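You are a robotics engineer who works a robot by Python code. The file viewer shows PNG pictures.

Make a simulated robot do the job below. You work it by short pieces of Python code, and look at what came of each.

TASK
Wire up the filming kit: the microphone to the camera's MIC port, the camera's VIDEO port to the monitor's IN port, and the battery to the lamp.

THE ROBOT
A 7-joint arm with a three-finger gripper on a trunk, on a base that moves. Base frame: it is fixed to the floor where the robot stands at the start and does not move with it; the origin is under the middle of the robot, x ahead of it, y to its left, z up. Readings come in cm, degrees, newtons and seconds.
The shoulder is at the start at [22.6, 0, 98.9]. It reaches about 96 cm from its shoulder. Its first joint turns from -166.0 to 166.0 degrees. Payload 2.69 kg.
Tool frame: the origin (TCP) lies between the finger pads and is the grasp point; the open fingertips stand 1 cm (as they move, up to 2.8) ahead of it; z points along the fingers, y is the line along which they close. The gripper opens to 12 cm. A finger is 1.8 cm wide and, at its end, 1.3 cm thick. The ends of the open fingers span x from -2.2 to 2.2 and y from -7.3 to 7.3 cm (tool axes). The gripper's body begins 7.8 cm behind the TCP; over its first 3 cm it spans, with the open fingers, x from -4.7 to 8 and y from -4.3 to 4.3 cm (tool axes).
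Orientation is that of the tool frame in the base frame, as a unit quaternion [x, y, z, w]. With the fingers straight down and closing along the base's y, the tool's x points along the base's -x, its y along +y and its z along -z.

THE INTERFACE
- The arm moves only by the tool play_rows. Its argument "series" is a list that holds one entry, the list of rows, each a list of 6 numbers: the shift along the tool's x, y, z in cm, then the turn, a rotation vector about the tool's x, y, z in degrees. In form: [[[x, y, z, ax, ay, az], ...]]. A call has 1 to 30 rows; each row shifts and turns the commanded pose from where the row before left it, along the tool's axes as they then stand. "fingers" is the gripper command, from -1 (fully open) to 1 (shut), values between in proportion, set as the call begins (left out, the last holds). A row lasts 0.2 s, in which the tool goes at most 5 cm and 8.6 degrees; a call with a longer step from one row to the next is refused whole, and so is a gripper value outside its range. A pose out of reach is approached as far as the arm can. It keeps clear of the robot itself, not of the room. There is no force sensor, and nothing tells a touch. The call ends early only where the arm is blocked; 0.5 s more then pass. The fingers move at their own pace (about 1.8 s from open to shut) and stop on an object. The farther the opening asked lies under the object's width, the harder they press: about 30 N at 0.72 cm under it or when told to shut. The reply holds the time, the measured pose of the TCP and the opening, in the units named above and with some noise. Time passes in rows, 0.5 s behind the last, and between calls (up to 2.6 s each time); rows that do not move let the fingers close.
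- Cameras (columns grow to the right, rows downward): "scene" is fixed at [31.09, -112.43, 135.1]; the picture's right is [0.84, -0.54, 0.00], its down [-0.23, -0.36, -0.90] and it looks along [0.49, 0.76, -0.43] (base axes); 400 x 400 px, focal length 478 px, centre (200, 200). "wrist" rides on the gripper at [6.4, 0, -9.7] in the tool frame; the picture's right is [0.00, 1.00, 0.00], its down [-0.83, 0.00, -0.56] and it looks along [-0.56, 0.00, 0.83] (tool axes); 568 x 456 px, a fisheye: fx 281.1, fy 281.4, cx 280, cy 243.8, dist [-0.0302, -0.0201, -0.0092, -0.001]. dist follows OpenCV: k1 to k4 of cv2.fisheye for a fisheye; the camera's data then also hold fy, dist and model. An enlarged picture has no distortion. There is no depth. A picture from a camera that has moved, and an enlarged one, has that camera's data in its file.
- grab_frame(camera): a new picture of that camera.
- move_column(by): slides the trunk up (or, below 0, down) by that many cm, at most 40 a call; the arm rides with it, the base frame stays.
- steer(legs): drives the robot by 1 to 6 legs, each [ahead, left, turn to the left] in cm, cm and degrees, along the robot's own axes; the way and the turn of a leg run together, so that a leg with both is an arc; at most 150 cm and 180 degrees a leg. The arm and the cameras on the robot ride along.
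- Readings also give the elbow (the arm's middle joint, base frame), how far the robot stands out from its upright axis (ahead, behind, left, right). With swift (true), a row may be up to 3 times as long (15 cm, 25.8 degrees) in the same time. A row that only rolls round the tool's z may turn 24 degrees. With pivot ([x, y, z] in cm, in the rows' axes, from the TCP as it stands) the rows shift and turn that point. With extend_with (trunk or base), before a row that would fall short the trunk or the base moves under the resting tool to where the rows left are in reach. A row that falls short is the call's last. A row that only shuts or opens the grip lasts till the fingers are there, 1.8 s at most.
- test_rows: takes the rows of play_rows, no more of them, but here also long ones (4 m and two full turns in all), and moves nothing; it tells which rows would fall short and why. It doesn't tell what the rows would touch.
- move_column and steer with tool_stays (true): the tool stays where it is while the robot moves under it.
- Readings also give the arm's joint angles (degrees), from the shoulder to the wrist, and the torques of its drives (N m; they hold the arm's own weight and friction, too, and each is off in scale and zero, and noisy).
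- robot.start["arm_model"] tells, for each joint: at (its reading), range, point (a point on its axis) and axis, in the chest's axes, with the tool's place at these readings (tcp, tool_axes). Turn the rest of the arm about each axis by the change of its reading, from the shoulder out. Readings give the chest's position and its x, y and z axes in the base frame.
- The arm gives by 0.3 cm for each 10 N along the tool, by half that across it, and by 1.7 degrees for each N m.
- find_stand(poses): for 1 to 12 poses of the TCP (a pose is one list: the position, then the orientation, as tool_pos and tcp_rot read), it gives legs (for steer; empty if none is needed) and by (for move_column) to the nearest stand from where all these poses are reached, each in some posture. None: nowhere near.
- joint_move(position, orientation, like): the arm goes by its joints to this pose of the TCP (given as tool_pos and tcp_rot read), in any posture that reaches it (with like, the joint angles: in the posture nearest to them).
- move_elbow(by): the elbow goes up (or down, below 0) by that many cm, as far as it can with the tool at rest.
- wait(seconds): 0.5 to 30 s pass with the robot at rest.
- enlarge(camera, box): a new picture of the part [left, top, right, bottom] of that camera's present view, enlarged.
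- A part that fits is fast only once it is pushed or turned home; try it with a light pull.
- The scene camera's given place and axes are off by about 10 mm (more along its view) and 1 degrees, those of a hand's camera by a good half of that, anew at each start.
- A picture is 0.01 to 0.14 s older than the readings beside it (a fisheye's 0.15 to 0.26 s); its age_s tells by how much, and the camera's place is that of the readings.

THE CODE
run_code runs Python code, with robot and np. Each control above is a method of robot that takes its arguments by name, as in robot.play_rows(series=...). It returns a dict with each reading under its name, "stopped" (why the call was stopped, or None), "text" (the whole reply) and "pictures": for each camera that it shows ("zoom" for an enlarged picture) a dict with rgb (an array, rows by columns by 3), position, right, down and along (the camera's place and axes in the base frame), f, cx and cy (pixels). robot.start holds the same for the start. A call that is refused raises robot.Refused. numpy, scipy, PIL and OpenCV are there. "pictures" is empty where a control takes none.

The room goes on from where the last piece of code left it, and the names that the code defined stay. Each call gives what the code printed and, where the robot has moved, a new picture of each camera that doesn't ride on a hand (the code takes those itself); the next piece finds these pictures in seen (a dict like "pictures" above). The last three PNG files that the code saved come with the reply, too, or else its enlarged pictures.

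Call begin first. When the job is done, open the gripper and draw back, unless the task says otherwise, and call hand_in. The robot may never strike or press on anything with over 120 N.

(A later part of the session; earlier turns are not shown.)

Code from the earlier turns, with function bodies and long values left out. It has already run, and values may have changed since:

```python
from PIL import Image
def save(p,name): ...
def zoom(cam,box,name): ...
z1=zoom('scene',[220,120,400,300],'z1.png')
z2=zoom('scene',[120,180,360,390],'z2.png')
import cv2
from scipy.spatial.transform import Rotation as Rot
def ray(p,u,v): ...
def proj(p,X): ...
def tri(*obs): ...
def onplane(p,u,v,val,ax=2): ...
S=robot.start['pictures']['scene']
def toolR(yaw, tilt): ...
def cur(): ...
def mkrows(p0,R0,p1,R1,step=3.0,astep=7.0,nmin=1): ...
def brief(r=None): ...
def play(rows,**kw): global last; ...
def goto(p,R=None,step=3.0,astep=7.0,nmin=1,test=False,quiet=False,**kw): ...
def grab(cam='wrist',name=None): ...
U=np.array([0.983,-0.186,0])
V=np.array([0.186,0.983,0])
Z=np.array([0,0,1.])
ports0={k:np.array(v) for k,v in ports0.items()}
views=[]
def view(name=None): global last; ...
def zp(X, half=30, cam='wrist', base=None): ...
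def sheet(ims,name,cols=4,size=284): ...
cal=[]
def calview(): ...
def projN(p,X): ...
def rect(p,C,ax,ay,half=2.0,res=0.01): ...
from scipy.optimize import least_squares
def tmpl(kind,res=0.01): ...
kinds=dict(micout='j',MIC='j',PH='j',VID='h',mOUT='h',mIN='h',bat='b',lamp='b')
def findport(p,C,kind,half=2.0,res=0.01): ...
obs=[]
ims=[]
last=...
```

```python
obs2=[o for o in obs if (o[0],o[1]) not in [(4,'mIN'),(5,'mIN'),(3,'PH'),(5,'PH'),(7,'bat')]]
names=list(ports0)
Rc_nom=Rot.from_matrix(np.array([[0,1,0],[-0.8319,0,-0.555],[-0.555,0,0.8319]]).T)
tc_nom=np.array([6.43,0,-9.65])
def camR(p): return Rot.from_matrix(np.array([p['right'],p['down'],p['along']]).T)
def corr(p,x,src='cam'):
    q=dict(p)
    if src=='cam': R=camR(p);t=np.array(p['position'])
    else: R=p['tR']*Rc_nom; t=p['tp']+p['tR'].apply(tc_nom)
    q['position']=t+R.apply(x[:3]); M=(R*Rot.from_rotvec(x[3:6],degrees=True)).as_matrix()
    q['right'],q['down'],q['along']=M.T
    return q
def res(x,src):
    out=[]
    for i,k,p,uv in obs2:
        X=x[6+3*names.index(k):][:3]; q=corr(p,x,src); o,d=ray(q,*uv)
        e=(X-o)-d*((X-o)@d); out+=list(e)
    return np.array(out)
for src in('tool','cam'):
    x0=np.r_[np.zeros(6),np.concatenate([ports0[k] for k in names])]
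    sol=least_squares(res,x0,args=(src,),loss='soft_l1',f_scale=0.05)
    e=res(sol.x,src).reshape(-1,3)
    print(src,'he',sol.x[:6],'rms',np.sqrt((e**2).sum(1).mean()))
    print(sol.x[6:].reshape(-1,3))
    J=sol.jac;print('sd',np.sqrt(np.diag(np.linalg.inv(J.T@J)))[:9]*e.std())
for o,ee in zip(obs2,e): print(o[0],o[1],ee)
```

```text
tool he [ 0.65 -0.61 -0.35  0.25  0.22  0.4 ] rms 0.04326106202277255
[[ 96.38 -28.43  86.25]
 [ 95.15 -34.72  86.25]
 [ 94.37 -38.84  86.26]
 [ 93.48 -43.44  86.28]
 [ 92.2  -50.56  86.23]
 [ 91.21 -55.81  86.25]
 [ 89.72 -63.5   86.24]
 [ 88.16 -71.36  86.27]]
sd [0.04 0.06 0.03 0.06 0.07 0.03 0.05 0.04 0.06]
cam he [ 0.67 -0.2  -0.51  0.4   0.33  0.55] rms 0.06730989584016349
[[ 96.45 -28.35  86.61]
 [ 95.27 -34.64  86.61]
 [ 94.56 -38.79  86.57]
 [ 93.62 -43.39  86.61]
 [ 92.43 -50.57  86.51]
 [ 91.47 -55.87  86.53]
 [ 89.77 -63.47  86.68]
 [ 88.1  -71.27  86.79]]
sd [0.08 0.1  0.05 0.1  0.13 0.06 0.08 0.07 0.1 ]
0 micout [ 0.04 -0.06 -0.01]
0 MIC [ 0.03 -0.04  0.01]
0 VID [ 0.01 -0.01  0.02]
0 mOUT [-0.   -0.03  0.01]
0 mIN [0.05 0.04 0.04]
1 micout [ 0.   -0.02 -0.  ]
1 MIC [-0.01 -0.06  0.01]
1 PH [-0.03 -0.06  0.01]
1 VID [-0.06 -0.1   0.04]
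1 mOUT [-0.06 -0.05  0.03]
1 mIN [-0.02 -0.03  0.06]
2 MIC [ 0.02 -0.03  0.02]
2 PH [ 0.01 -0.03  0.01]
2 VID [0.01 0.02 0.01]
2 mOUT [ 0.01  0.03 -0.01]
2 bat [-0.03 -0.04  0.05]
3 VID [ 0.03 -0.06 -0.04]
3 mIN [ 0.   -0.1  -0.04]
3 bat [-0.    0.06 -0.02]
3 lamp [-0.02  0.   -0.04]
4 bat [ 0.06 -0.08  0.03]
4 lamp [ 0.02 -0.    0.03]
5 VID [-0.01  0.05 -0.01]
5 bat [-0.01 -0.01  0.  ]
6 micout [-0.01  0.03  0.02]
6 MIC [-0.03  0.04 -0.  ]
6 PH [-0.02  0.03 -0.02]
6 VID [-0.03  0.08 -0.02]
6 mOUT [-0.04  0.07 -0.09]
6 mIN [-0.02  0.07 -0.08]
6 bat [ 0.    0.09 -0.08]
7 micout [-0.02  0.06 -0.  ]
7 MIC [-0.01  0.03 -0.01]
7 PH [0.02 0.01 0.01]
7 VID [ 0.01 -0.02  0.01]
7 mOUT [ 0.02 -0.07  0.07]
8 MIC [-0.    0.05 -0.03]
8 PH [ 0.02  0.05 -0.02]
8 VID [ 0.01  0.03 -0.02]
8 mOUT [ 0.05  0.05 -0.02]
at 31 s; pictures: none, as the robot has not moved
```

```python
nv=len(cal)
def res2(x):
    out=[]
    for i,k,p,uv in obs2:
        X=x[6+3*names.index(k):][:3]; dx=x[30+6*i:][:6]
        pp=dict(p);pp['tp']=p['tp']+dx[:3];pp['tR']=p['tR']*Rot.from_rotvec(dx[3:],degrees=True)
        q=corr(pp,x,'tool'); o,d=ray(q,*uv)
        e=(X-o)-d*((X-o)@d); out+=list(e/(0.0004*np.linalg.norm(X-o)))
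    dx=x[30:].reshape(-1,6); out+=list((dx[:,:3]/0.03).ravel())+list((dx[:,3:]/0.1).ravel())
    P=x[6:30].reshape(-1,3); out+=list((P[:,2]-P[:,2].mean())/0.01)
    return np.array(out)
x0=np.r_[[0.65,-0.61,-0.35,0.25,0.22,0.4],np.concatenate([ports0[k] for k in names]),np.zeros(6*nv)]
sol=least_squares(res2,x0,loss='soft_l1',f_scale=2)
print(sol.x[:6]);print(sol.x[6:30].reshape(-1,3));print(sol.x[30:].reshape(-1,6));print(np.sqrt((res2(sol.x)[:120]**2).mean()))
print('sd',np.sqrt(np.diag(np.linalg.inv(sol.jac.T@sol.jac)))[:9])
HE=sol.x[:6].copy();ports={k:sol.x[6+3*i:9+3*i].copy() for i,k in enumerate(names)}
P=np.array(list(ports.values()));c=np.polyfit(P[:,1],P[:,0],1);ang=np.degrees(np.arctan(c[0]));print(ang,P[:,0]-np.polyval(c,P[:,1]))
YAW=-ang;U=np.array([np.cos(np.radians(YAW)),np.sin(np.radians(YAW)),0]);V=np.cross(Z,U)
def C(p): return corr(p,HE,'tool')
AM=robot.start['arm_model']
def fk(q,chest=None):
    cp=np.array(last['chest position']) if chest is None else chest[0]; cR=np.array(last['chest axes']).T if chest is None else chest[1]
    R=np.eye(3);t=np.zeros(3);pts=[]
    for i in range(7):
        a=np.array(AM['axis'][i]);a=a/np.linalg.norm(a);pt=np.array(AM['point'][i])
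        pts.append(cp+cR@(R@pt+t))
        Ri=Rot.from_rotvec(a*np.radians(q[i]-AM['at'][i])).as_matrix()
        t=t+R@(pt-Ri@pt);R=R@Ri
    return cp+cR@(R@np.array(AM['tcp'])+t),Rot.from_matrix(cR@R@np.array(AM['tool_axes']).T),pts
p_,R_,_=fk(last['joint angles']);print(p_,R_.as_quat(),cur()[0],last['chest position'])
rng=np.array(AM['range'])
def ik(p,R,q0,chest=None):
    def f(q):
        a,b,_=fk(q,chest);return np.r_[a-p,(R.inv()*b).as_rotvec(degrees=True)*0.5,0.003*(q-q0)]
    s=least_squares(f,np.clip(q0,rng[:,0]+3.1,rng[:,1]-3.1),bounds=(rng[:,0]+3,rng[:,1]-3))
    return s.x,np.linalg.norm(s.fun[:6]),fk(s.x,chest)[2][3]
qf=np.array([-61,105,74,116,-83,-84,-57.])
for p,y,t in [([74,-30,84],-100,28),([82,-31,84],-100,28),([65,-64,84],-110,28),([72,-67,84],-110,28),([79,-52,84],95,28),([87,-50,84],95,28),([94,-28,86],-11,28),([86,-71,86],-11,28)]:
    print(p,y,*ik(np.array(p),toolR(y,t),qf+[0,0,0,0,0,0,-(y+11)]))
```

```text
[ 0.69 -0.52 -0.35  0.2   0.14  0.45]
[[ 96.41 -28.47  86.36]
 [ 95.22 -34.74  86.36]
 [ 94.44 -38.86  86.36]
 [ 93.56 -43.47  86.36]
 [ 92.23 -50.55  86.35]
 [ 91.19 -55.83  86.36]
 [ 89.71 -63.5   86.36]
 [ 88.17 -71.33  86.37]]
[[-0.01  0.02  0.01 -0.03 -0.01 -0.  ]
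 [-0.06 -0.02  0.02  0.04  0.   -0.02]
 [ 0.04 -0.04  0.   -0.06 -0.05  0.02]
 [ 0.01 -0.01 -0.07 -0.02  0.05  0.08]
 [-0.    0.01  0.03 -0.03 -0.06 -0.03]
 [-0.01 -0.01 -0.02  0.07  0.01 -0.02]
 [ 0.   -0.   -0.    0.07  0.03  0.03]
 [-0.    0.02 -0.01  0.07  0.04 -0.05]
 [ 0.03  0.04  0.01 -0.13 -0.01 -0.02]]
0.35525317705755194
sd [0.05 0.09 0.06 0.12 0.07 0.07 0.06 0.06 0.09]
10.868725774096452 [-0.02 -0.01  0.    0.01  0.04  0.01  0.01 -0.04]
[ 84.46 -33.79  94.1 ] [ 0.29  0.94 -0.07  0.17] [ 84.34 -33.84  94.14] [22.44, -38.38, 99.15]
[74, -30, 84] -100 [ -87.55   79.14   73.12  106.19 -110.84  -99.01   66.07] 0.0012655350235620884 [43.95 -6.59 93.37]
[82, -31, 84] -100 [ -75.34   80.69   72.13   90.33 -107.93  -99.53   70.1 ] 0.001597122705816368 [50.87 -9.68 94.39]
[65, -64, 84] -110 [ -53.07   86.59   78.94  125.42 -106.07  -75.84   26.74] 0.0004398404869129736 [ 61.36 -18.92  97.68]
[72, -67, 84] -110 [ -44.95   85.53   78.43  110.54 -105.2   -78.9    33.45] 0.0005018220891980049 [ 64.07 -23.26  97.05]
[79, -52, 84] 95 [ -34.39  103.48   93.88   96.67  -96.68 -112.   -166.52] 0.0013917616374385738 [ 65.87 -29.78 107.31]
[87, -50, 84] 95 [ -30.89  101.48   95.31   79.98  -89.63 -112.   -152.34] 0.0022387143473583428 [ 66.72 -31.75 105.99]
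[94, -28, 86] -11 [-74.82  91.66  80.46  95.91 -82.22 -73.29 -22.4 ] 0.0013489247512653085 [ 51.37  -9.67 100.78]
[86, -71, 86] -11 [-27.75  99.1   86.67  99.05 -72.8  -83.26 -73.13] 0.0010375365626908784 [ 67.3  -33.61 105.05]
at 31 s; pictures: none, as the robot has not moved
```

```python
goto([72,-42,112],toolR(-11,20),step=4)
q=np.array(last['joint angles']);like=q+[0,0,0,0,-180,-2*q[5],-180];print(like)
try:
    last=robot.joint_move(position=last['tool_pos'],orientation=last['tcp_rot'],like=[float(x) for x in like]);brief()
except robot.Refused as e: print('refused',e)
```

```text
t 33.1 pos [72.0, -41.84, 111.95] yaw -11.4 tilt 19.9 roll 0.2 w 11.95 q [-73.3, 113.1, 46.9, 109.2, 66.4, 105.5, 131.0] elb [49.72, -13.2, 115.44] stop None
[ -73.3  113.1   46.9  109.2 -113.6 -105.5  -49. ]
refused it found no way there; nothing moved
at 33 s; pictures: scene
```

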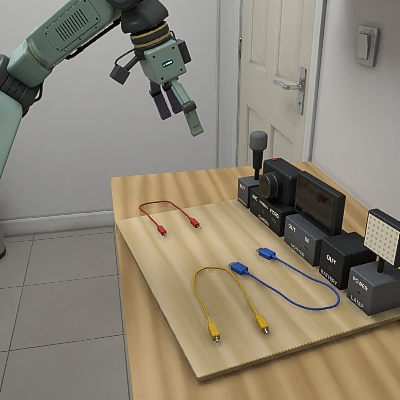

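```python
def jm(q):
    global last
    p,R,_=fk(q)
    try:
        last=robot.joint_move(position=[float(x) for x in p],orientation=[float(x) for x in R.as_quat()],like=[float(x) for x in q]);brief();return True
    except robot.Refused as e: print('refused',e,p);return False
for q in ([-73,113,47,109,66,25,131],[-73,113,47,109,-114,-25,-49],[-73.3,113.1,46.9,109.2,-113.6,-105.5,-49]):
    print(fk(q)[0])
    if not jm(q): break
```

```text
[ 76.08 -60.72 135.7 ]
t 35.6 pos [76.07, -60.7, 135.66] yaw -62.2 tilt 94.3 roll -34.2 w 11.95 q [-74.5, 114.8, 47.8, 108.7, 62.1, 23.4, 133.7] elb [48.88, -13.12, 116.21] stop None
[ 76.03 -60.73 135.67]
t 39.9 pos [75.98, -60.76, 135.76] yaw -62.3 tilt 94.4 roll -34.8 w 11.95 q [-70.2, 110.4, 45.3, 108.9, -108.6, -28.5, -52.5] elb [51.49, -13.48, 113.99] stop None
[ 72.02 -41.88 112.04]
t 42.4 pos [71.93, -41.9, 112.04] yaw -11.3 tilt 20.0 roll 0.5 w 11.95 q [-71.2, 111.4, 45.8, 109.0, -112.0, -108.2, -50.0] elb [50.7, -13.29, 114.06] stop None
at 42 s; pictures: scene
```

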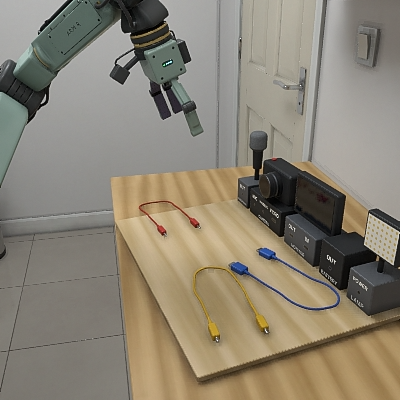

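```python
goto([70,-55,100],toolR(-28,0),fingers=0.8)
last=robot.wait(seconds=1.0);brief()
def szoom(X,half=33,name=None,cam=None):
    u,v=proj(cam or S,X);l=int(np.clip(round(u-half),0,400-2*half));t=int(np.clip(round(v-half),0,400-2*half))
    p=robot.enlarge(camera='scene',box=[l,t,l+2*half,t+2*half])['pictures']['zoom'];p['tp'],p['tR']=cur()
    if name: Image.fromarray(cv2.resize(p['rgb'],(800,800),interpolation=cv2.INTER_CUBIC)).save(name)
    return p
def wzoom(box,name=None):
    p=robot.enlarge(camera='wrist',box=[int(b) for b in box])['pictures']['zoom'];p['tp'],p['tR']=cur()
    if name: save(p,name)
    return p
f1=szoom(cur()[0]+[0,0,2],33,'a.png');v=view('w.png');f1w=wzoom([200,160,360,320],'b.png')
```

```text
t 44.0 pos [70.01, -55.17, 100.01] yaw -27.9 tilt 0.2 roll -0.1 w 1.14 q [-49.7, 109.7, 65.0, 109.1, -117.6, -105.2, -50.9] elb [60.33, -21.92, 112.32] stop None
t 45.0 pos [70.03, -55.14, 100.02] yaw -27.9 tilt 0.3 roll -0.2 w 1.16 q [-49.9, 109.6, 64.9, 109.2, -117.6, -105.2, -50.9] elb [60.33, -21.92, 112.32] stop None
at 45 s; pictures: scene, a.png, w.png, b.png
```

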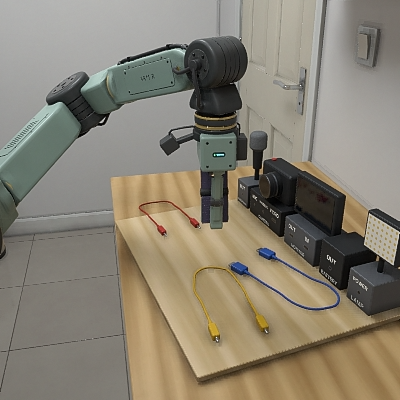

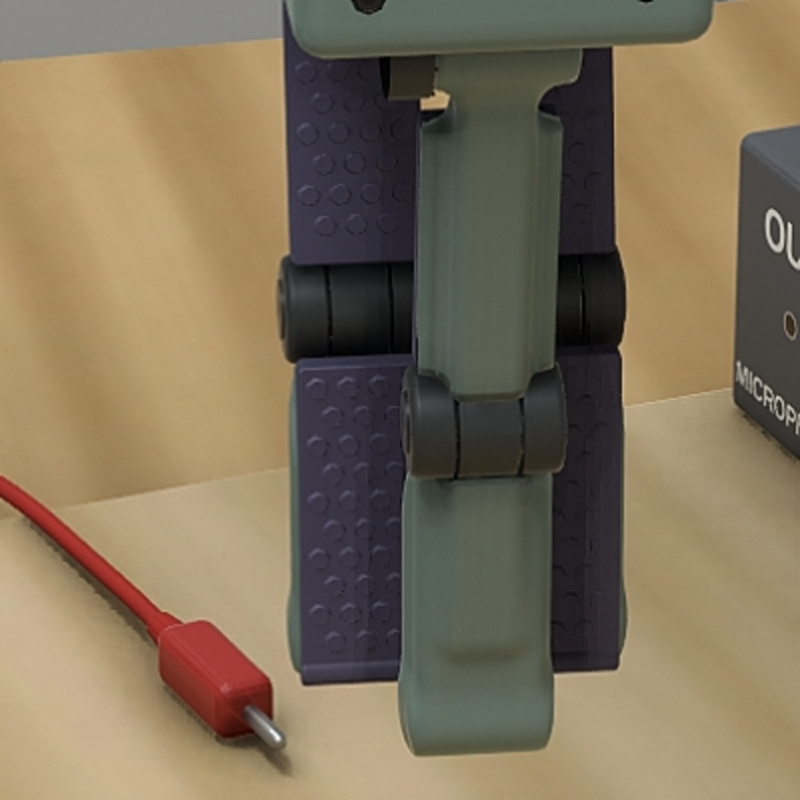

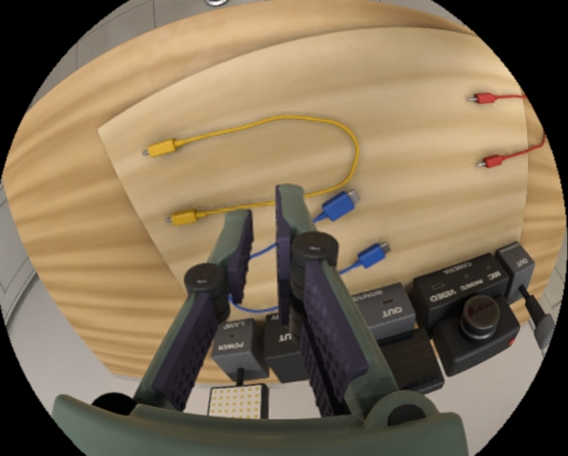

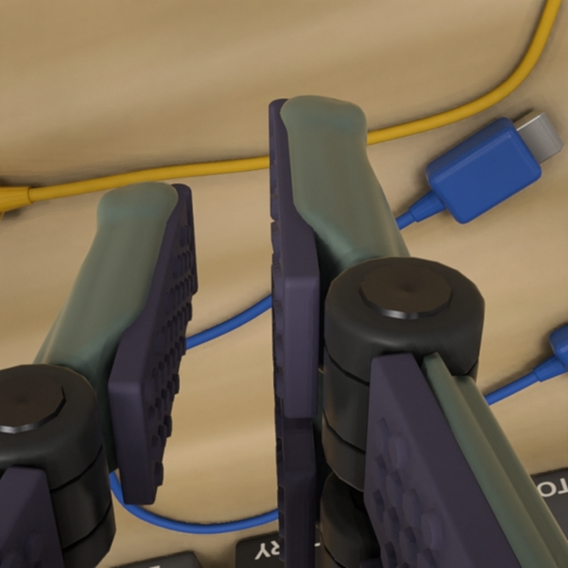

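```python
def wz(X,half=40,name=None):
    p=dict(S);tp,tR=cur()
    base=dict(views[-1]);base['tp'],base['tR']=tp,tR
    u,v=projN(C(base),X)
    l=int(np.clip(round(u-half),0,568-2*half));t=int(np.clip(round(v-half),0,456-2*half))
    return wzoom([l,t,l+2*half,t+2*half],name)
r1=np.array([73.5,-30.3,83.9]);r2=np.array([81,-31.6,83.9])
RV=[]
goto([76,-33,92],toolR(-11,5),fingers=-1);view()
RV.append((wz(r1,70),wz(r2,60)))
goto([77,-33,91],toolR(-100,20));view('w.png')
RV.append((wz(r1,50),wz(r2,50)))
sheet([RV[0][0],RV[0][1],RV[1][0],RV[1][1]],'a.png',cols=2,size=568)
```

```text
t 47.8 pos [76.14, -32.87, 91.99] yaw -11.3 tilt 4.6 roll -0.2 w 11.99 q [-79.3, 99.8, 71.0, 112.3, -104.1, -99.5, -36.2] elb [48.44, -8.82, 106.07] stop None
t 51.3 pos [76.92, -33.09, 91.05] yaw -100.3 tilt 20.1 roll 0.2 w 11.99 q [-78.5, 87.9, 68.5, 102.9, -111.2, -101.6, 59.4] elb [48.98, -8.22, 99.98] stop None
at 52 s; pictures: scene, w.png, a.png
```

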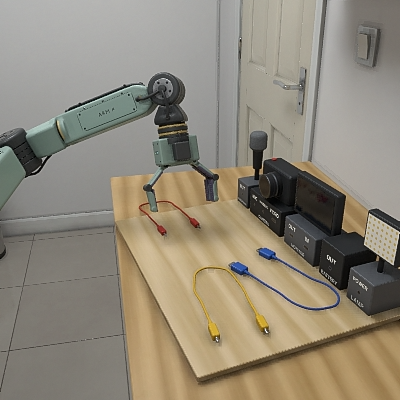

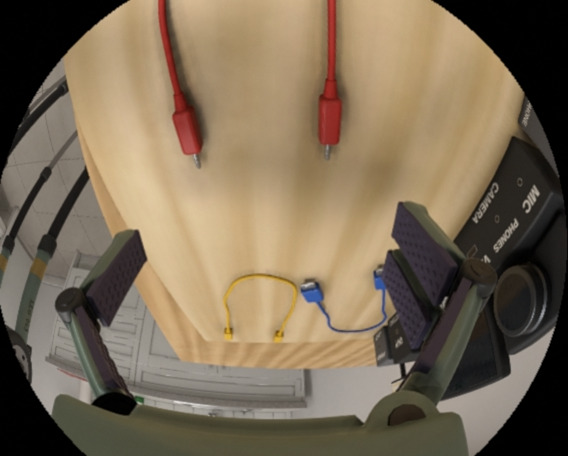

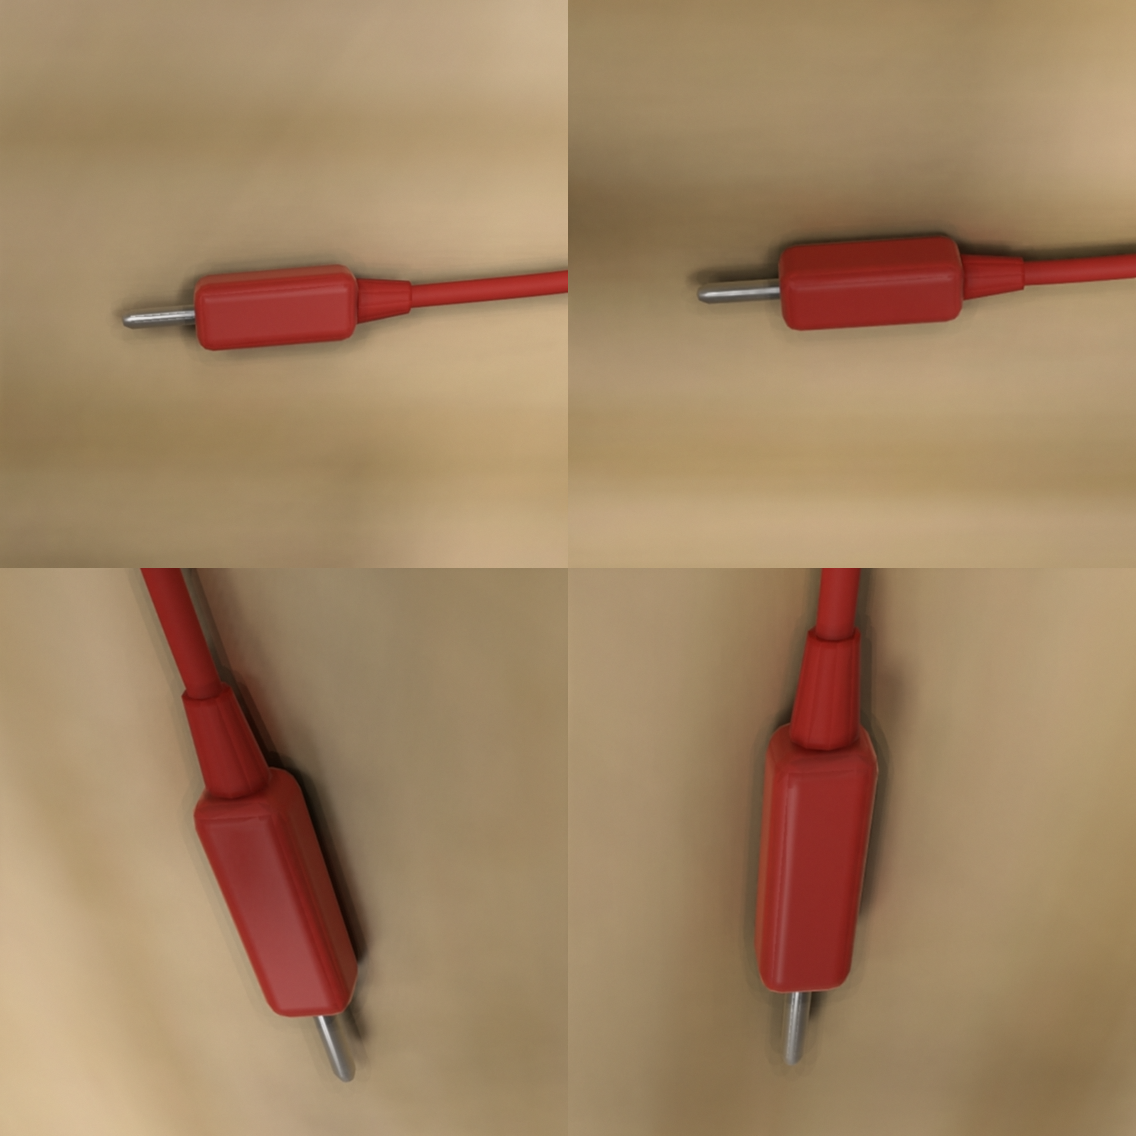

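```python
from scipy.spatial import ConvexHull
from PIL import ImageDraw
t1=tri((C(RV[0][0]),131,321),(C(RV[1][0]),346,504));e1=tri((C(RV[0][0]),411,297),(C(RV[1][0]),206,124))
t2=tri((C(RV[0][1]),138,293),(C(RV[1][1]),225,487));e2=tri((C(RV[0][1]),457,273),(C(RV[1][1]),267,66))
print(t1,e1,t2,e2,np.linalg.norm(t1[0]-e1[0]),np.linalg.norm(t2[0]-e2[0]))
_s=np.random.RandomState(0).randn(600,3);_s=np.abs(_s/np.linalg.norm(_s,axis=1)[:,None])[:25]
_a=np.linspace(0,np.pi/2,6);_s=np.r_[_s,np.c_[np.cos(_a),np.sin(_a),0*_a],np.c_[np.cos(_a),0*_a,np.sin(_a)],np.c_[0*_a,np.cos(_a),np.sin(_a)]]
_sg=np.array([[a,b,c] for a in(-1,1) for b in(-1,1) for c in(-1,1)])
def rbox(c,h,r): return np.concatenate([np.array(c)+g*(np.array(h)-r+r*_s) for g in _sg])
_t=np.linspace(0,2*np.pi,24,endpoint=False)
def ring(a,r): return np.c_[a+0*_t,r*np.cos(_t),r*np.sin(_t)]
def parts(m):
    # plug frame: origin at the centre of the body's front face, x toward the tip, z up
    body=rbox([-m['L']/2,0,0],[m['L']/2,m['W']/2,m['H']/2],m['r'])
    boot=np.r_[ring(-m['L'],m['rb0']),ring(-m['L']-m['Lb'],m['rb1'])]
    cable=np.r_[ring(-m['L']-m['Lb'],m['rc']),ring(-m['L']-m['Lb']-1.0,m['rc'])]
    pin=rbox([m['Lp']/2-0.2,0,0],[m['Lp']/2+0.2,m['pw']/2,m['ph']/2],m['pr'])
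    return dict(body=body,boot=boot,cable=cable,pin=pin)
def poseR(x): return Rot.from_euler('ZYX',x[3:6],degrees=True)
def hull(p,X):
    uv=projN(p,X);return uv[ConvexHull(uv).vertices]
def sdist(poly,pts):
    a=poly;b=np.roll(poly,-1,0);e=b-a;n=np.c_[e[:,1],-e[:,0]];n/=np.linalg.norm(n,axis=1)[:,None]+1e-12
    return ((pts[:,None,:]-a[None])*n[None]).sum(2).max(1)
def cmask(rgb,col):
    f=rgb.astype(np.float32)+1;R_,G_,B_=f[...,0],f[...,1],f[...,2]
    if col=='red': return (R_/G_>1.9)&(R_>35)
    if col=='blue': return (B_/R_>1.25)&(B_>25)
    if col=='yellow': return (B_/R_<0.36)&(R_>60)
def edgepts(p,col):
    m=cmask(p['rgb'],col).astype(np.uint8);m=cv2.morphologyEx(m,cv2.MORPH_OPEN,np.ones((3,3)))
    cs,_=cv2.findContours(m,cv2.RETR_EXTERNAL,cv2.CHAIN_APPROX_NONE)
    cs=[c[:,0,:] for c in cs if len(c)>60]
    return np.concatenate(cs).astype(float)[::3]
def overlay(p,m,pos,R,scale=1,pts=None):
    im=Image.fromarray(cv2.resize(p['rgb'],None,fx=scale,fy=scale,interpolation=cv2.INTER_CUBIC));d=ImageDraw.Draw(im)
    for k,X in parts(m).items():
        if k=='cable':continue
        h=(hull(p,pos+R.apply(X))+0.5)*scale-0.5;d.line([tuple(x) for x in np.r_[h,h[:1]]],fill=(0,255,0) if k!='pin' else (0,255,255),width=1)
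    if pts is not None:
        for x in pts: d.point(tuple((x+0.5)*scale-0.5),fill=(255,255,255))
    return np.array(im)
def fitplug(ps,col,m,x0,free=(),fixflat=False,extra=None,gate=(25,10,5)):
    m=dict(m);E=[edgepts(p,col) for p in ps];x=np.r_[x0,[m[k] for k in free]].astype(float)
    def sil(x,p,pts):
        mm=dict(m);mm.update(zip(free,x[6:]));P=parts(mm);R=poseR(x)
        return np.array([sdist(hull(p,x[:3]+R.apply(P[k])),pts) for k in('body','boot','cable')])
    for g in gate:
        sel=[]
        for p,e in zip(ps,E):
            s=sil(x,p,e);sel.append(e[(abs(s.min(0))<g)&(s.argmin(0)<2)])
        def f(x):
            o=[sil(x,p,e).min(0)+0.5 for p,e in zip(ps,sel)]
            o.append(x[4:6]*(30 if fixflat else 0.5))
            if extra: o.append(extra(x))
            return np.concatenate(o)
        s=least_squares(f,x,loss='soft_l1',f_scale=1.0,diff_step=None,x_scale=np.r_[[.1]*3,[2]*3,[.1]*len(free)],max_nfev=30);x=s.x
    m.update(zip(free,x[6:]));return x[:6],m,np.sqrt((s.fun**2).mean()),sel
RED=dict(L=3.0,W=1.2,H=1.1,r=0.22,rb0=0.38,rb1=0.28,Lb=1.1,rc=0.19,Lp=1.4,pw=0.35,ph=0.35,pr=0.174)
ims=[];fits=[]
for j,(t,e) in enumerate([(t1[0],e1[0]),(t2[0],e2[0])]):
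    a=(t-e)/np.linalg.norm(t-e);x0=np.r_[t-1.23*a,np.degrees(np.arctan2(a[1],a[0])),0,0]
    ps=[C(RV[0][j]),C(RV[1][j])]
    x,m,rms,sel=fitplug(ps,'red',RED,x0,free=('L','W','H','r','rb0','rb1','Lb'),fixflat=True);fits.append(x)
    print(x,{k:round(float(v),2) for k,v in m.items()},rms)
    ims+=[overlay(p,m,x[:3],poseR(x)) for p in ps]
sheet(ims,'a.png',cols=2,size=568)
```

```text
(array([ 72.7 , -32.81,  84.07]), array([0.01, 0.01])) (array([ 73.32, -27.64,  84.1 ]), array([0.01, 0.01])) (array([ 80.54, -33.82,  84.04]), array([0.01, 0.01])) (array([ 81.16, -28.63,  84.11]), array([0., 0.])) 5.203287803809313 5.226305160757855
[ 72.84 -31.57  84.04 -97.02   0.02   0.02] {'L': 2.95, 'W': 1.15, 'H': 1.25, 'r': 0.31, 'rb0': 0.4, 'rb1': 0.29, 'Lb': 0.98, 'rc': 0.19, 'Lp': 1.4, 'pw': 0.35, 'ph': 0.35, 'pr': 0.17} 1.0428800852001616
[ 80.66 -32.55  84.09 -96.99   0.02   0.  ] {'L': 2.96, 'W': 1.15, 'H': 1.16, 'r': 0.29, 'rb0': 0.4, 'rb1': 0.27, 'Lb': 1.0, 'rc': 0.19, 'Lp': 1.4, 'pw': 0.35, 'ph': 0.35, 'pr': 0.17} 1.2022765839935514
at 52 s; pictures: a.png
```

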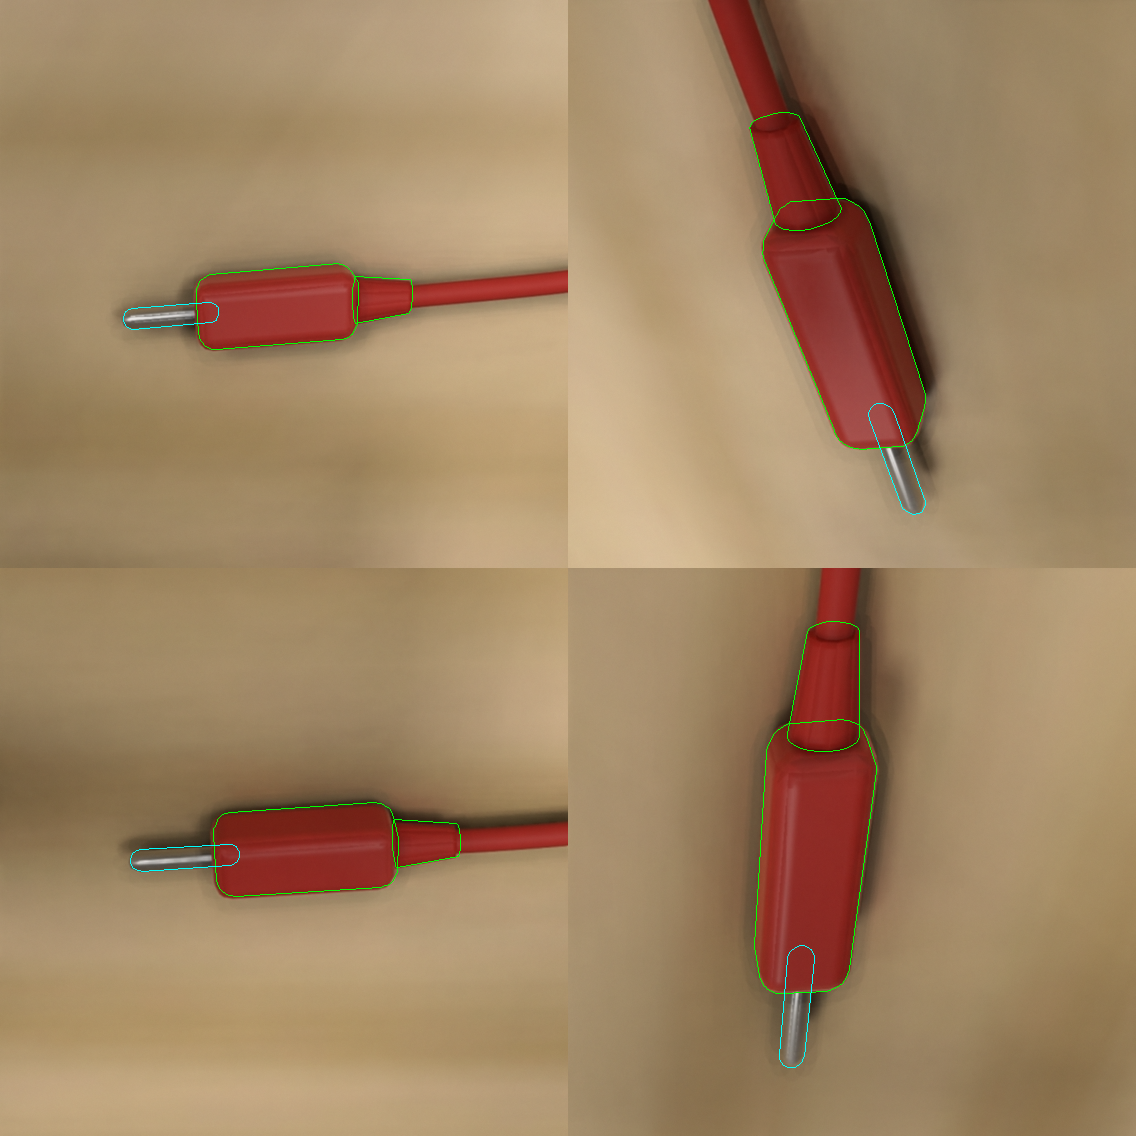

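```python
RED.update(L=2.96,W=1.15,H=1.16,r=0.27,rb0=0.4,rb1=0.28,Lb=1.0)
redx=fits
y1=np.array([63.9,-64,84.1]);y2=np.array([71,-67,84.1]);b1=np.array([77.8,-52,84.1]);b2=np.array([85.8,-50.8,84.1])
YV=[];BV=[]
goto([68,-65,92],toolR(-110,18));view()
YV.append((wz(y1,55),wz(y2,55)))
goto([71,-68,92],toolR(-20,10));view()
YV.append((wz(y1,70),wz(y2,60)))
goto([81,-50,92],toolR(-11,12));view('w.png')
BV.append((wz(b1,60),wz(b2,55)))
sheet([YV[0][0],YV[0][1],YV[1][0],YV[1][1]],'a.png',cols=2,size=568)
goto([80,-44,91],toolR(-70,25));view()
BV.append((wz(b1,40),wz(b2,40)))
sheet([BV[0][0],BV[0][1],BV[1][0],BV[1][1]],'b.png',cols=2,size=568)
```

```text
t 54.6 pos [67.97, -64.97, 92.06] yaw -110.0 tilt 17.7 roll -0.3 w 11.99 q [-44.6, 100.2, 72.5, 113.9, -114.7, -85.6, 25.6] elb [63.34, -23.58, 106.56] stop None
t 58.0 pos [71.06, -68.06, 91.82] yaw -20.1 tilt 10.0 roll -0.1 w 11.99 q [-33.3, 107.7, 77.5, 111.0, -101.4, -91.5, -71.2] elb [65.29, -30.68, 110.68] stop None
t 60.3 pos [81.06, -50.03, 92.35] yaw -11.1 tilt 12.2 roll 0.1 w 11.99 q [-56.5, 103.7, 74.8, 108.6, -97.9, -92.7, -54.6] elb [59.0, -17.84, 108.37] stop None
t 62.9 pos [80.02, -43.74, 90.91] yaw -70.0 tilt 25.4 roll -0.0 w 11.99 q [-71.1, 85.8, 66.8, 111.0, -102.4, -89.0, 17.3] elb [53.23, -10.67, 97.84] stop None
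at 63 s; pictures: scene, w.png, a.png, b.png
```

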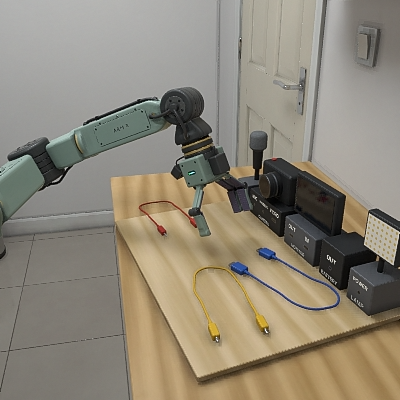

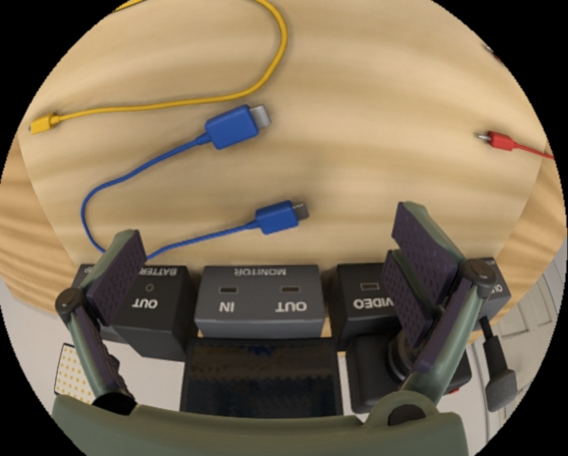

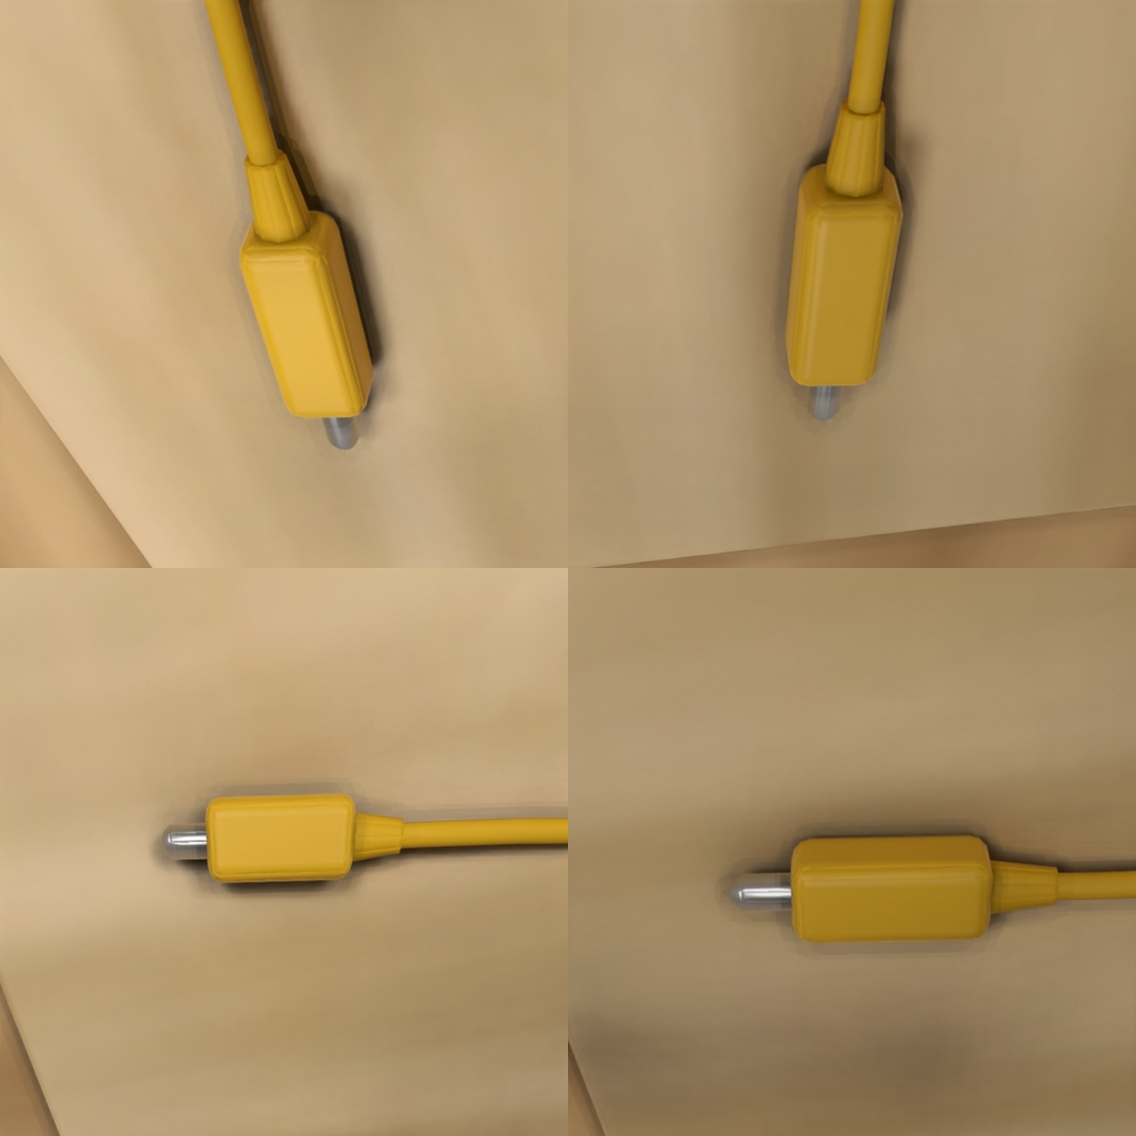

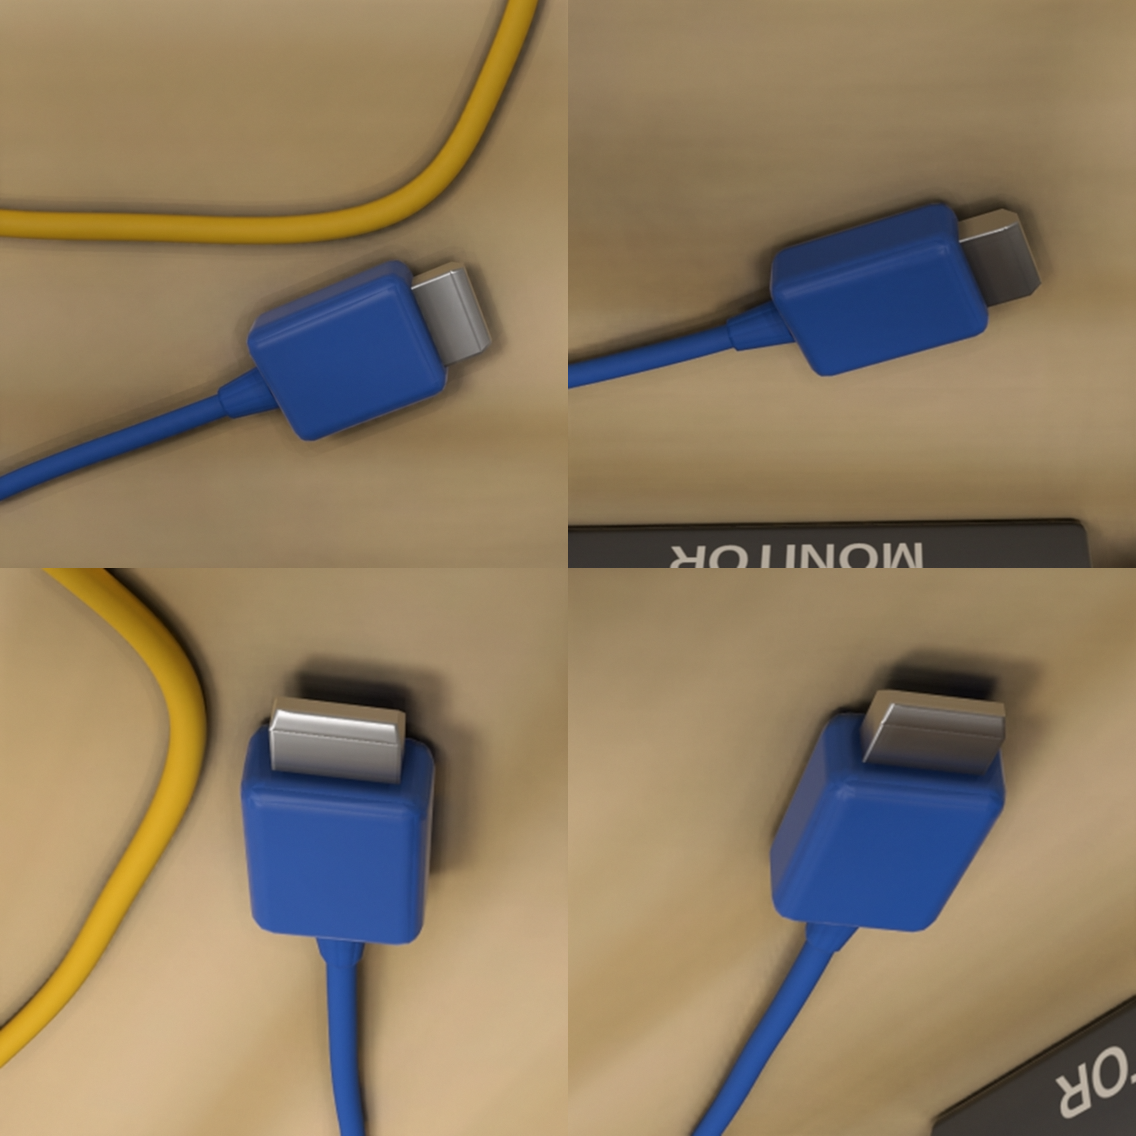

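```python
YEL=dict(L=3.0,W=1.3,H=1.3,r=0.25,rb0=0.4,rb1=0.28,Lb=1.0,rc=0.19,Lp=1.0,pw=0.55,ph=0.55,pr=0.27)
BLU=dict(L=3.0,W=2.1,H=1.1,r=0.25,rb0=0.4,rb1=0.28,Lb=1.0,rc=0.19,Lp=1.0,pw=1.4,ph=0.45,pr=0.1)
yx=[];bx=[]
for VV,M,col,px,out,nm in [(YV,YEL,'yellow',[((342,434),(178,273),(264,160),(402,267)),((255,405),(178,322),(294,108),(488,318))],yx,'a.png'),(BV,BLU,'blue',[((476,304),(338,140),(224,404),(344,388)),((455,250),(373,138),(163,333),(252,372))],bx,'b.png')]:
    ims=[]
    for j in range(2):
        ps=[C(VV[0][j]),C(VV[1][j])];q=px[j]
        t=tri((ps[0],*q[0]),(ps[1],*q[1]));e=tri((ps[0],*q[2]),(ps[1],*q[3]));print(t,e,np.linalg.norm(t[0]-e[0]))
        t=t[0];e=e[0];a=(t-e)/np.linalg.norm(t-e);x0=np.r_[e+4.0*a,np.degrees(np.arctan2(a[1],a[0])),0,0]
        x,m,rms,sel=fitplug(ps,col,M,x0,free=('L','W','H','r','Lb'),fixflat=True,gate=(15,8,4));out.append(x)
        print(x,{k:round(float(v),2) for k,v in m.items()},rms)
        ims+=[overlay(p,m,x[:3],poseR(x)) for p in ps]
    sheet(ims,nm,cols=2,size=568)
```

```text
(array([ 63.16, -65.82,  84.29]), array([0.02, 0.02])) (array([ 64.65, -61.52,  84.24]), array([0.04, 0.04])) 4.547599540884541
[  63.42  -65.15   84.29 -108.99    0.02   -0.01] {'L': 2.91, 'W': 1.24, 'H': 1.25, 'r': 0.26, 'rb0': 0.4, 'rb1': 0.28, 'Lb': 0.98, 'rc': 0.19, 'Lp': 1.0, 'pw': 0.55, 'ph': 0.55, 'pr': 0.27} 1.6345980087061758
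(array([ 70.56, -68.51,  84.14]), array([0.01, 0.01])) (array([ 72.09, -64.13,  84.16]), array([0.03, 0.03])) 4.637974823343185
[  70.77  -67.84   84.22 -109.23    0.      0.  ] {'L': 2.92, 'W': 1.23, 'H': 1.3, 'r': 0.27, 'rb0': 0.4, 'rb1': 0.28, 'Lb': 1.09, 'rc': 0.19, 'Lp': 1.0, 'pw': 0.55, 'ph': 0.55, 'pr': 0.27} 1.3350411063192213
(array([ 77.8 , -49.31,  83.89]), array([0.02, 0.02])) (array([ 78.55, -54.14,  83.99]), array([0.01, 0.01])) 4.891503536265605
[ 77.93 -50.29  84.    98.89  -0.01  -0.01] {'L': 2.76, 'W': 1.96, 'H': 0.88, 'r': -0.01, 'rb0': 0.4, 'rb1': 0.28, 'Lb': 1.02, 'rc': 0.19, 'Lp': 1.0, 'pw': 1.4, 'ph': 0.45, 'pr': 0.1} 1.2671817023666192
(array([ 85.69, -48.15,  83.9 ]), array([0.02, 0.02])) (array([ 86.36, -52.9 ,  84.  ]), array([0.02, 0.02])) 4.7907161083339735
[ 85.85 -49.01  83.92  98.74   0.02   0.  ] {'L': 2.9, 'W': 2.03, 'H': 1.15, 'r': 0.23, 'rb0': 0.4, 'rb1': 0.28, 'Lb': 0.98, 'rc': 0.19, 'Lp': 1.0, 'pw': 1.4, 'ph': 0.45, 'pr': 0.1} 0.9160692660476154
at 63 s; pictures: a.png, b.png
```

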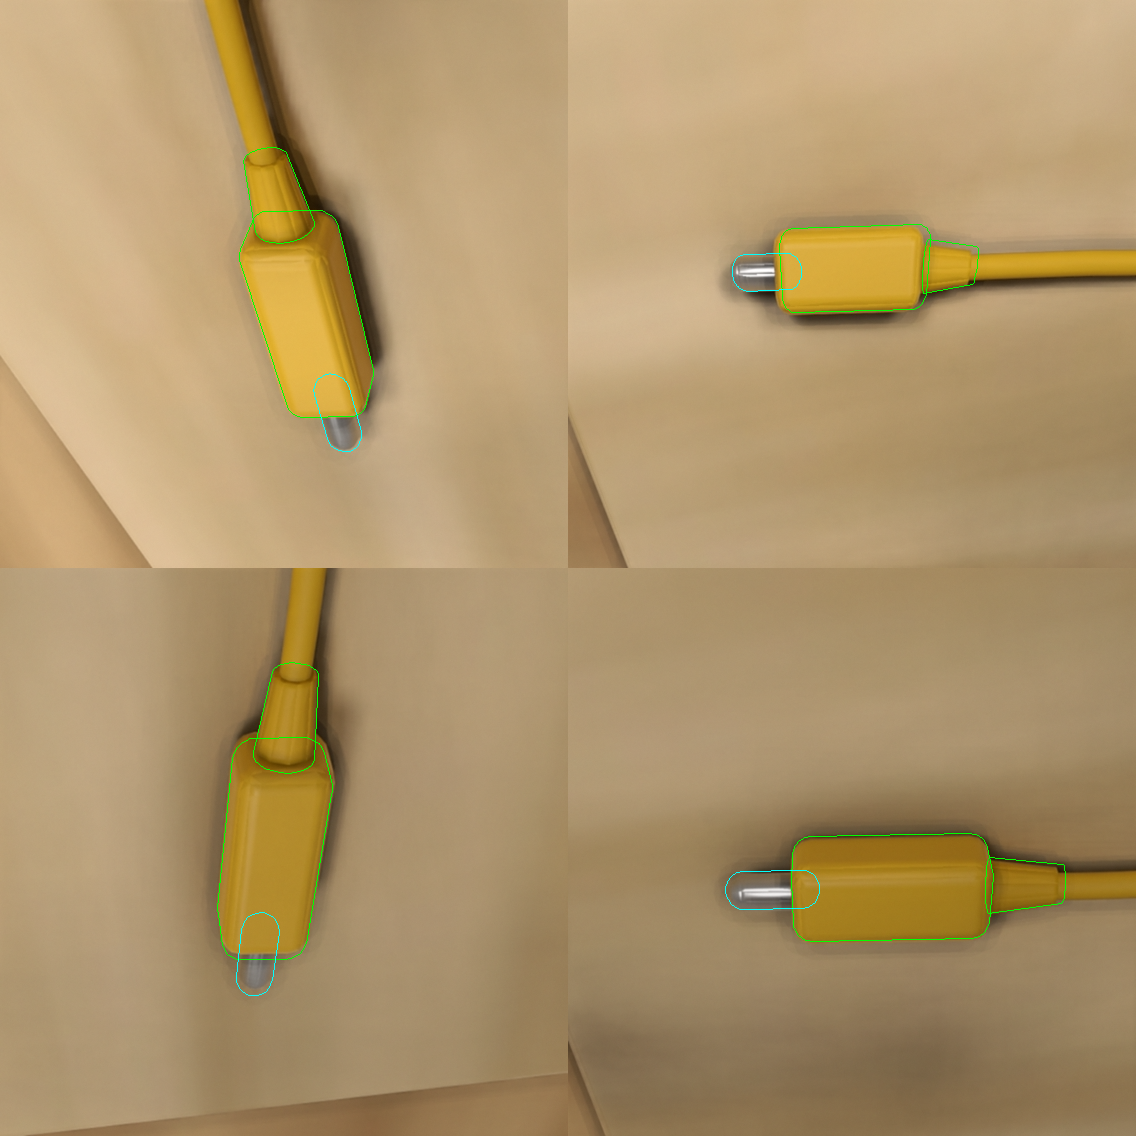

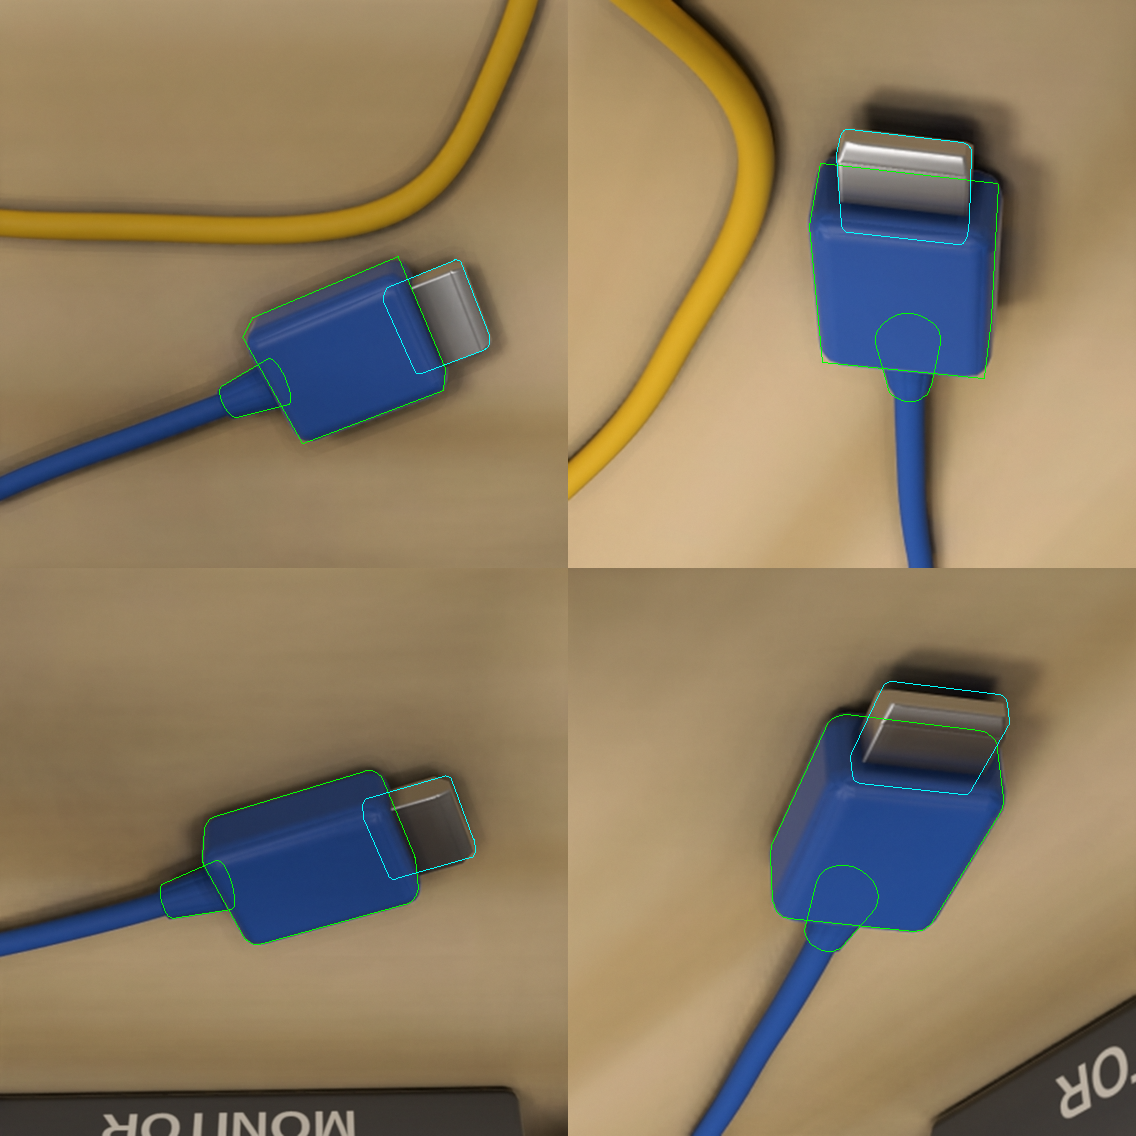

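```python
YEL.update(L=2.94,W=1.25,H=1.25,r=0.25,Lp=0.97);BLU.update(L=2.92,W=2.03,H=1.05,r=0.22,Lp=0.95)
goto([70,-42,104],toolR(-28,0),fingers=0.8)
SP={k:szoom(X-1.0*U) for k,X in ports.items()}
plugs=[('red',RED,redx[0]),('red',RED,redx[1]),('yellow',YEL,yx[0]),('yellow',YEL,yx[1]),('blue',BLU,bx[0]),('blue',BLU,bx[1])]
SPL=[szoom(x[:3]) for _,_,x in plugs]
def SC(p,x=None): return corr(p,SE if x is None else x,'cam')
# rough first
rough=[(z1_,u,v,X) for z1_,u,v,X in [(z1,50,163,ports['micout']),(z1,76,187,ports['MIC']),(z1,96,203,ports['PH']),(z1,118,223,ports['VID']),(z1,159,258,ports['mOUT']),(z1,191,285,ports['mIN']),(z1,244,328,ports['bat']),(z1,308,383,ports['lamp'])]]
for (u,v),(_,m,x) in zip([(70,117),(124,104),(157,284),(237,271),(198,181),(245,156)],plugs): rough.append((z2,u,v,x[:3]+poseR(x).apply([-1.5,0,0])))
s=least_squares(lambda x:np.r_[np.concatenate([projN(SC(p,x),X)-[u,v] for p,u,v,X in rough]),x*0.3],np.zeros(6));SE=s.x;print(SE,s.fun)
pobs=[]
for k,p in SP.items():
    uv,sc,X=findport(SC(p),ports[k],kinds[k],1.3);print(k,sc,X-ports[k]);pobs.append((p,uv,ports[k]))
sheet([overlay(SC(p),m,x[:3],poseR(x),pts=edgepts(p,c)) for p,(c,m,x) in zip(SPL,plugs)],'a.png',cols=3,size=400)
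```

```text
t 65.4 pos [69.87, -42.0, 103.97] yaw -27.9 tilt -0.2 roll -0.3 w 1.17 q [-71.5, 113.8, 60.5, 109.5, -124.0, -106.9, -32.9] elb [50.97, -13.79, 115.52] stop None
[-0.96  0.39 -0.64  0.31  0.    0.38] [-1.18  0.71  0.22 -0.14 -0.33  0.27  0.97 -0.02 -0.36 -1.69 -0.02 -1.08  0.38  1.25 -0.51  0.11 -0.29 -0.12 -0.45  0.09  0.11 -0.58 -1.38  0.48
  2.23  0.17  0.89  0.76 -0.29  0.12 -0.19  0.09  0.    0.11]
micout 0.728428 [-0.02 -0.09  0.01]
MIC 0.8382259 [-0.01 -0.05  0.01]
PH 0.84901434 [-0.   -0.02  0.  ]
VID 0.86693674 [0. 0. 0.]
mOUT 0.8767885 [ 0.01  0.06 -0.01]
mIN 0.8746355 [0.   0.   0.01]
bat 0.90528697 [0.   0.02 0.03]
lamp 0.7551073 [-0.01 -0.05  0.07]
at 65 s; pictures: scene, a.png
```

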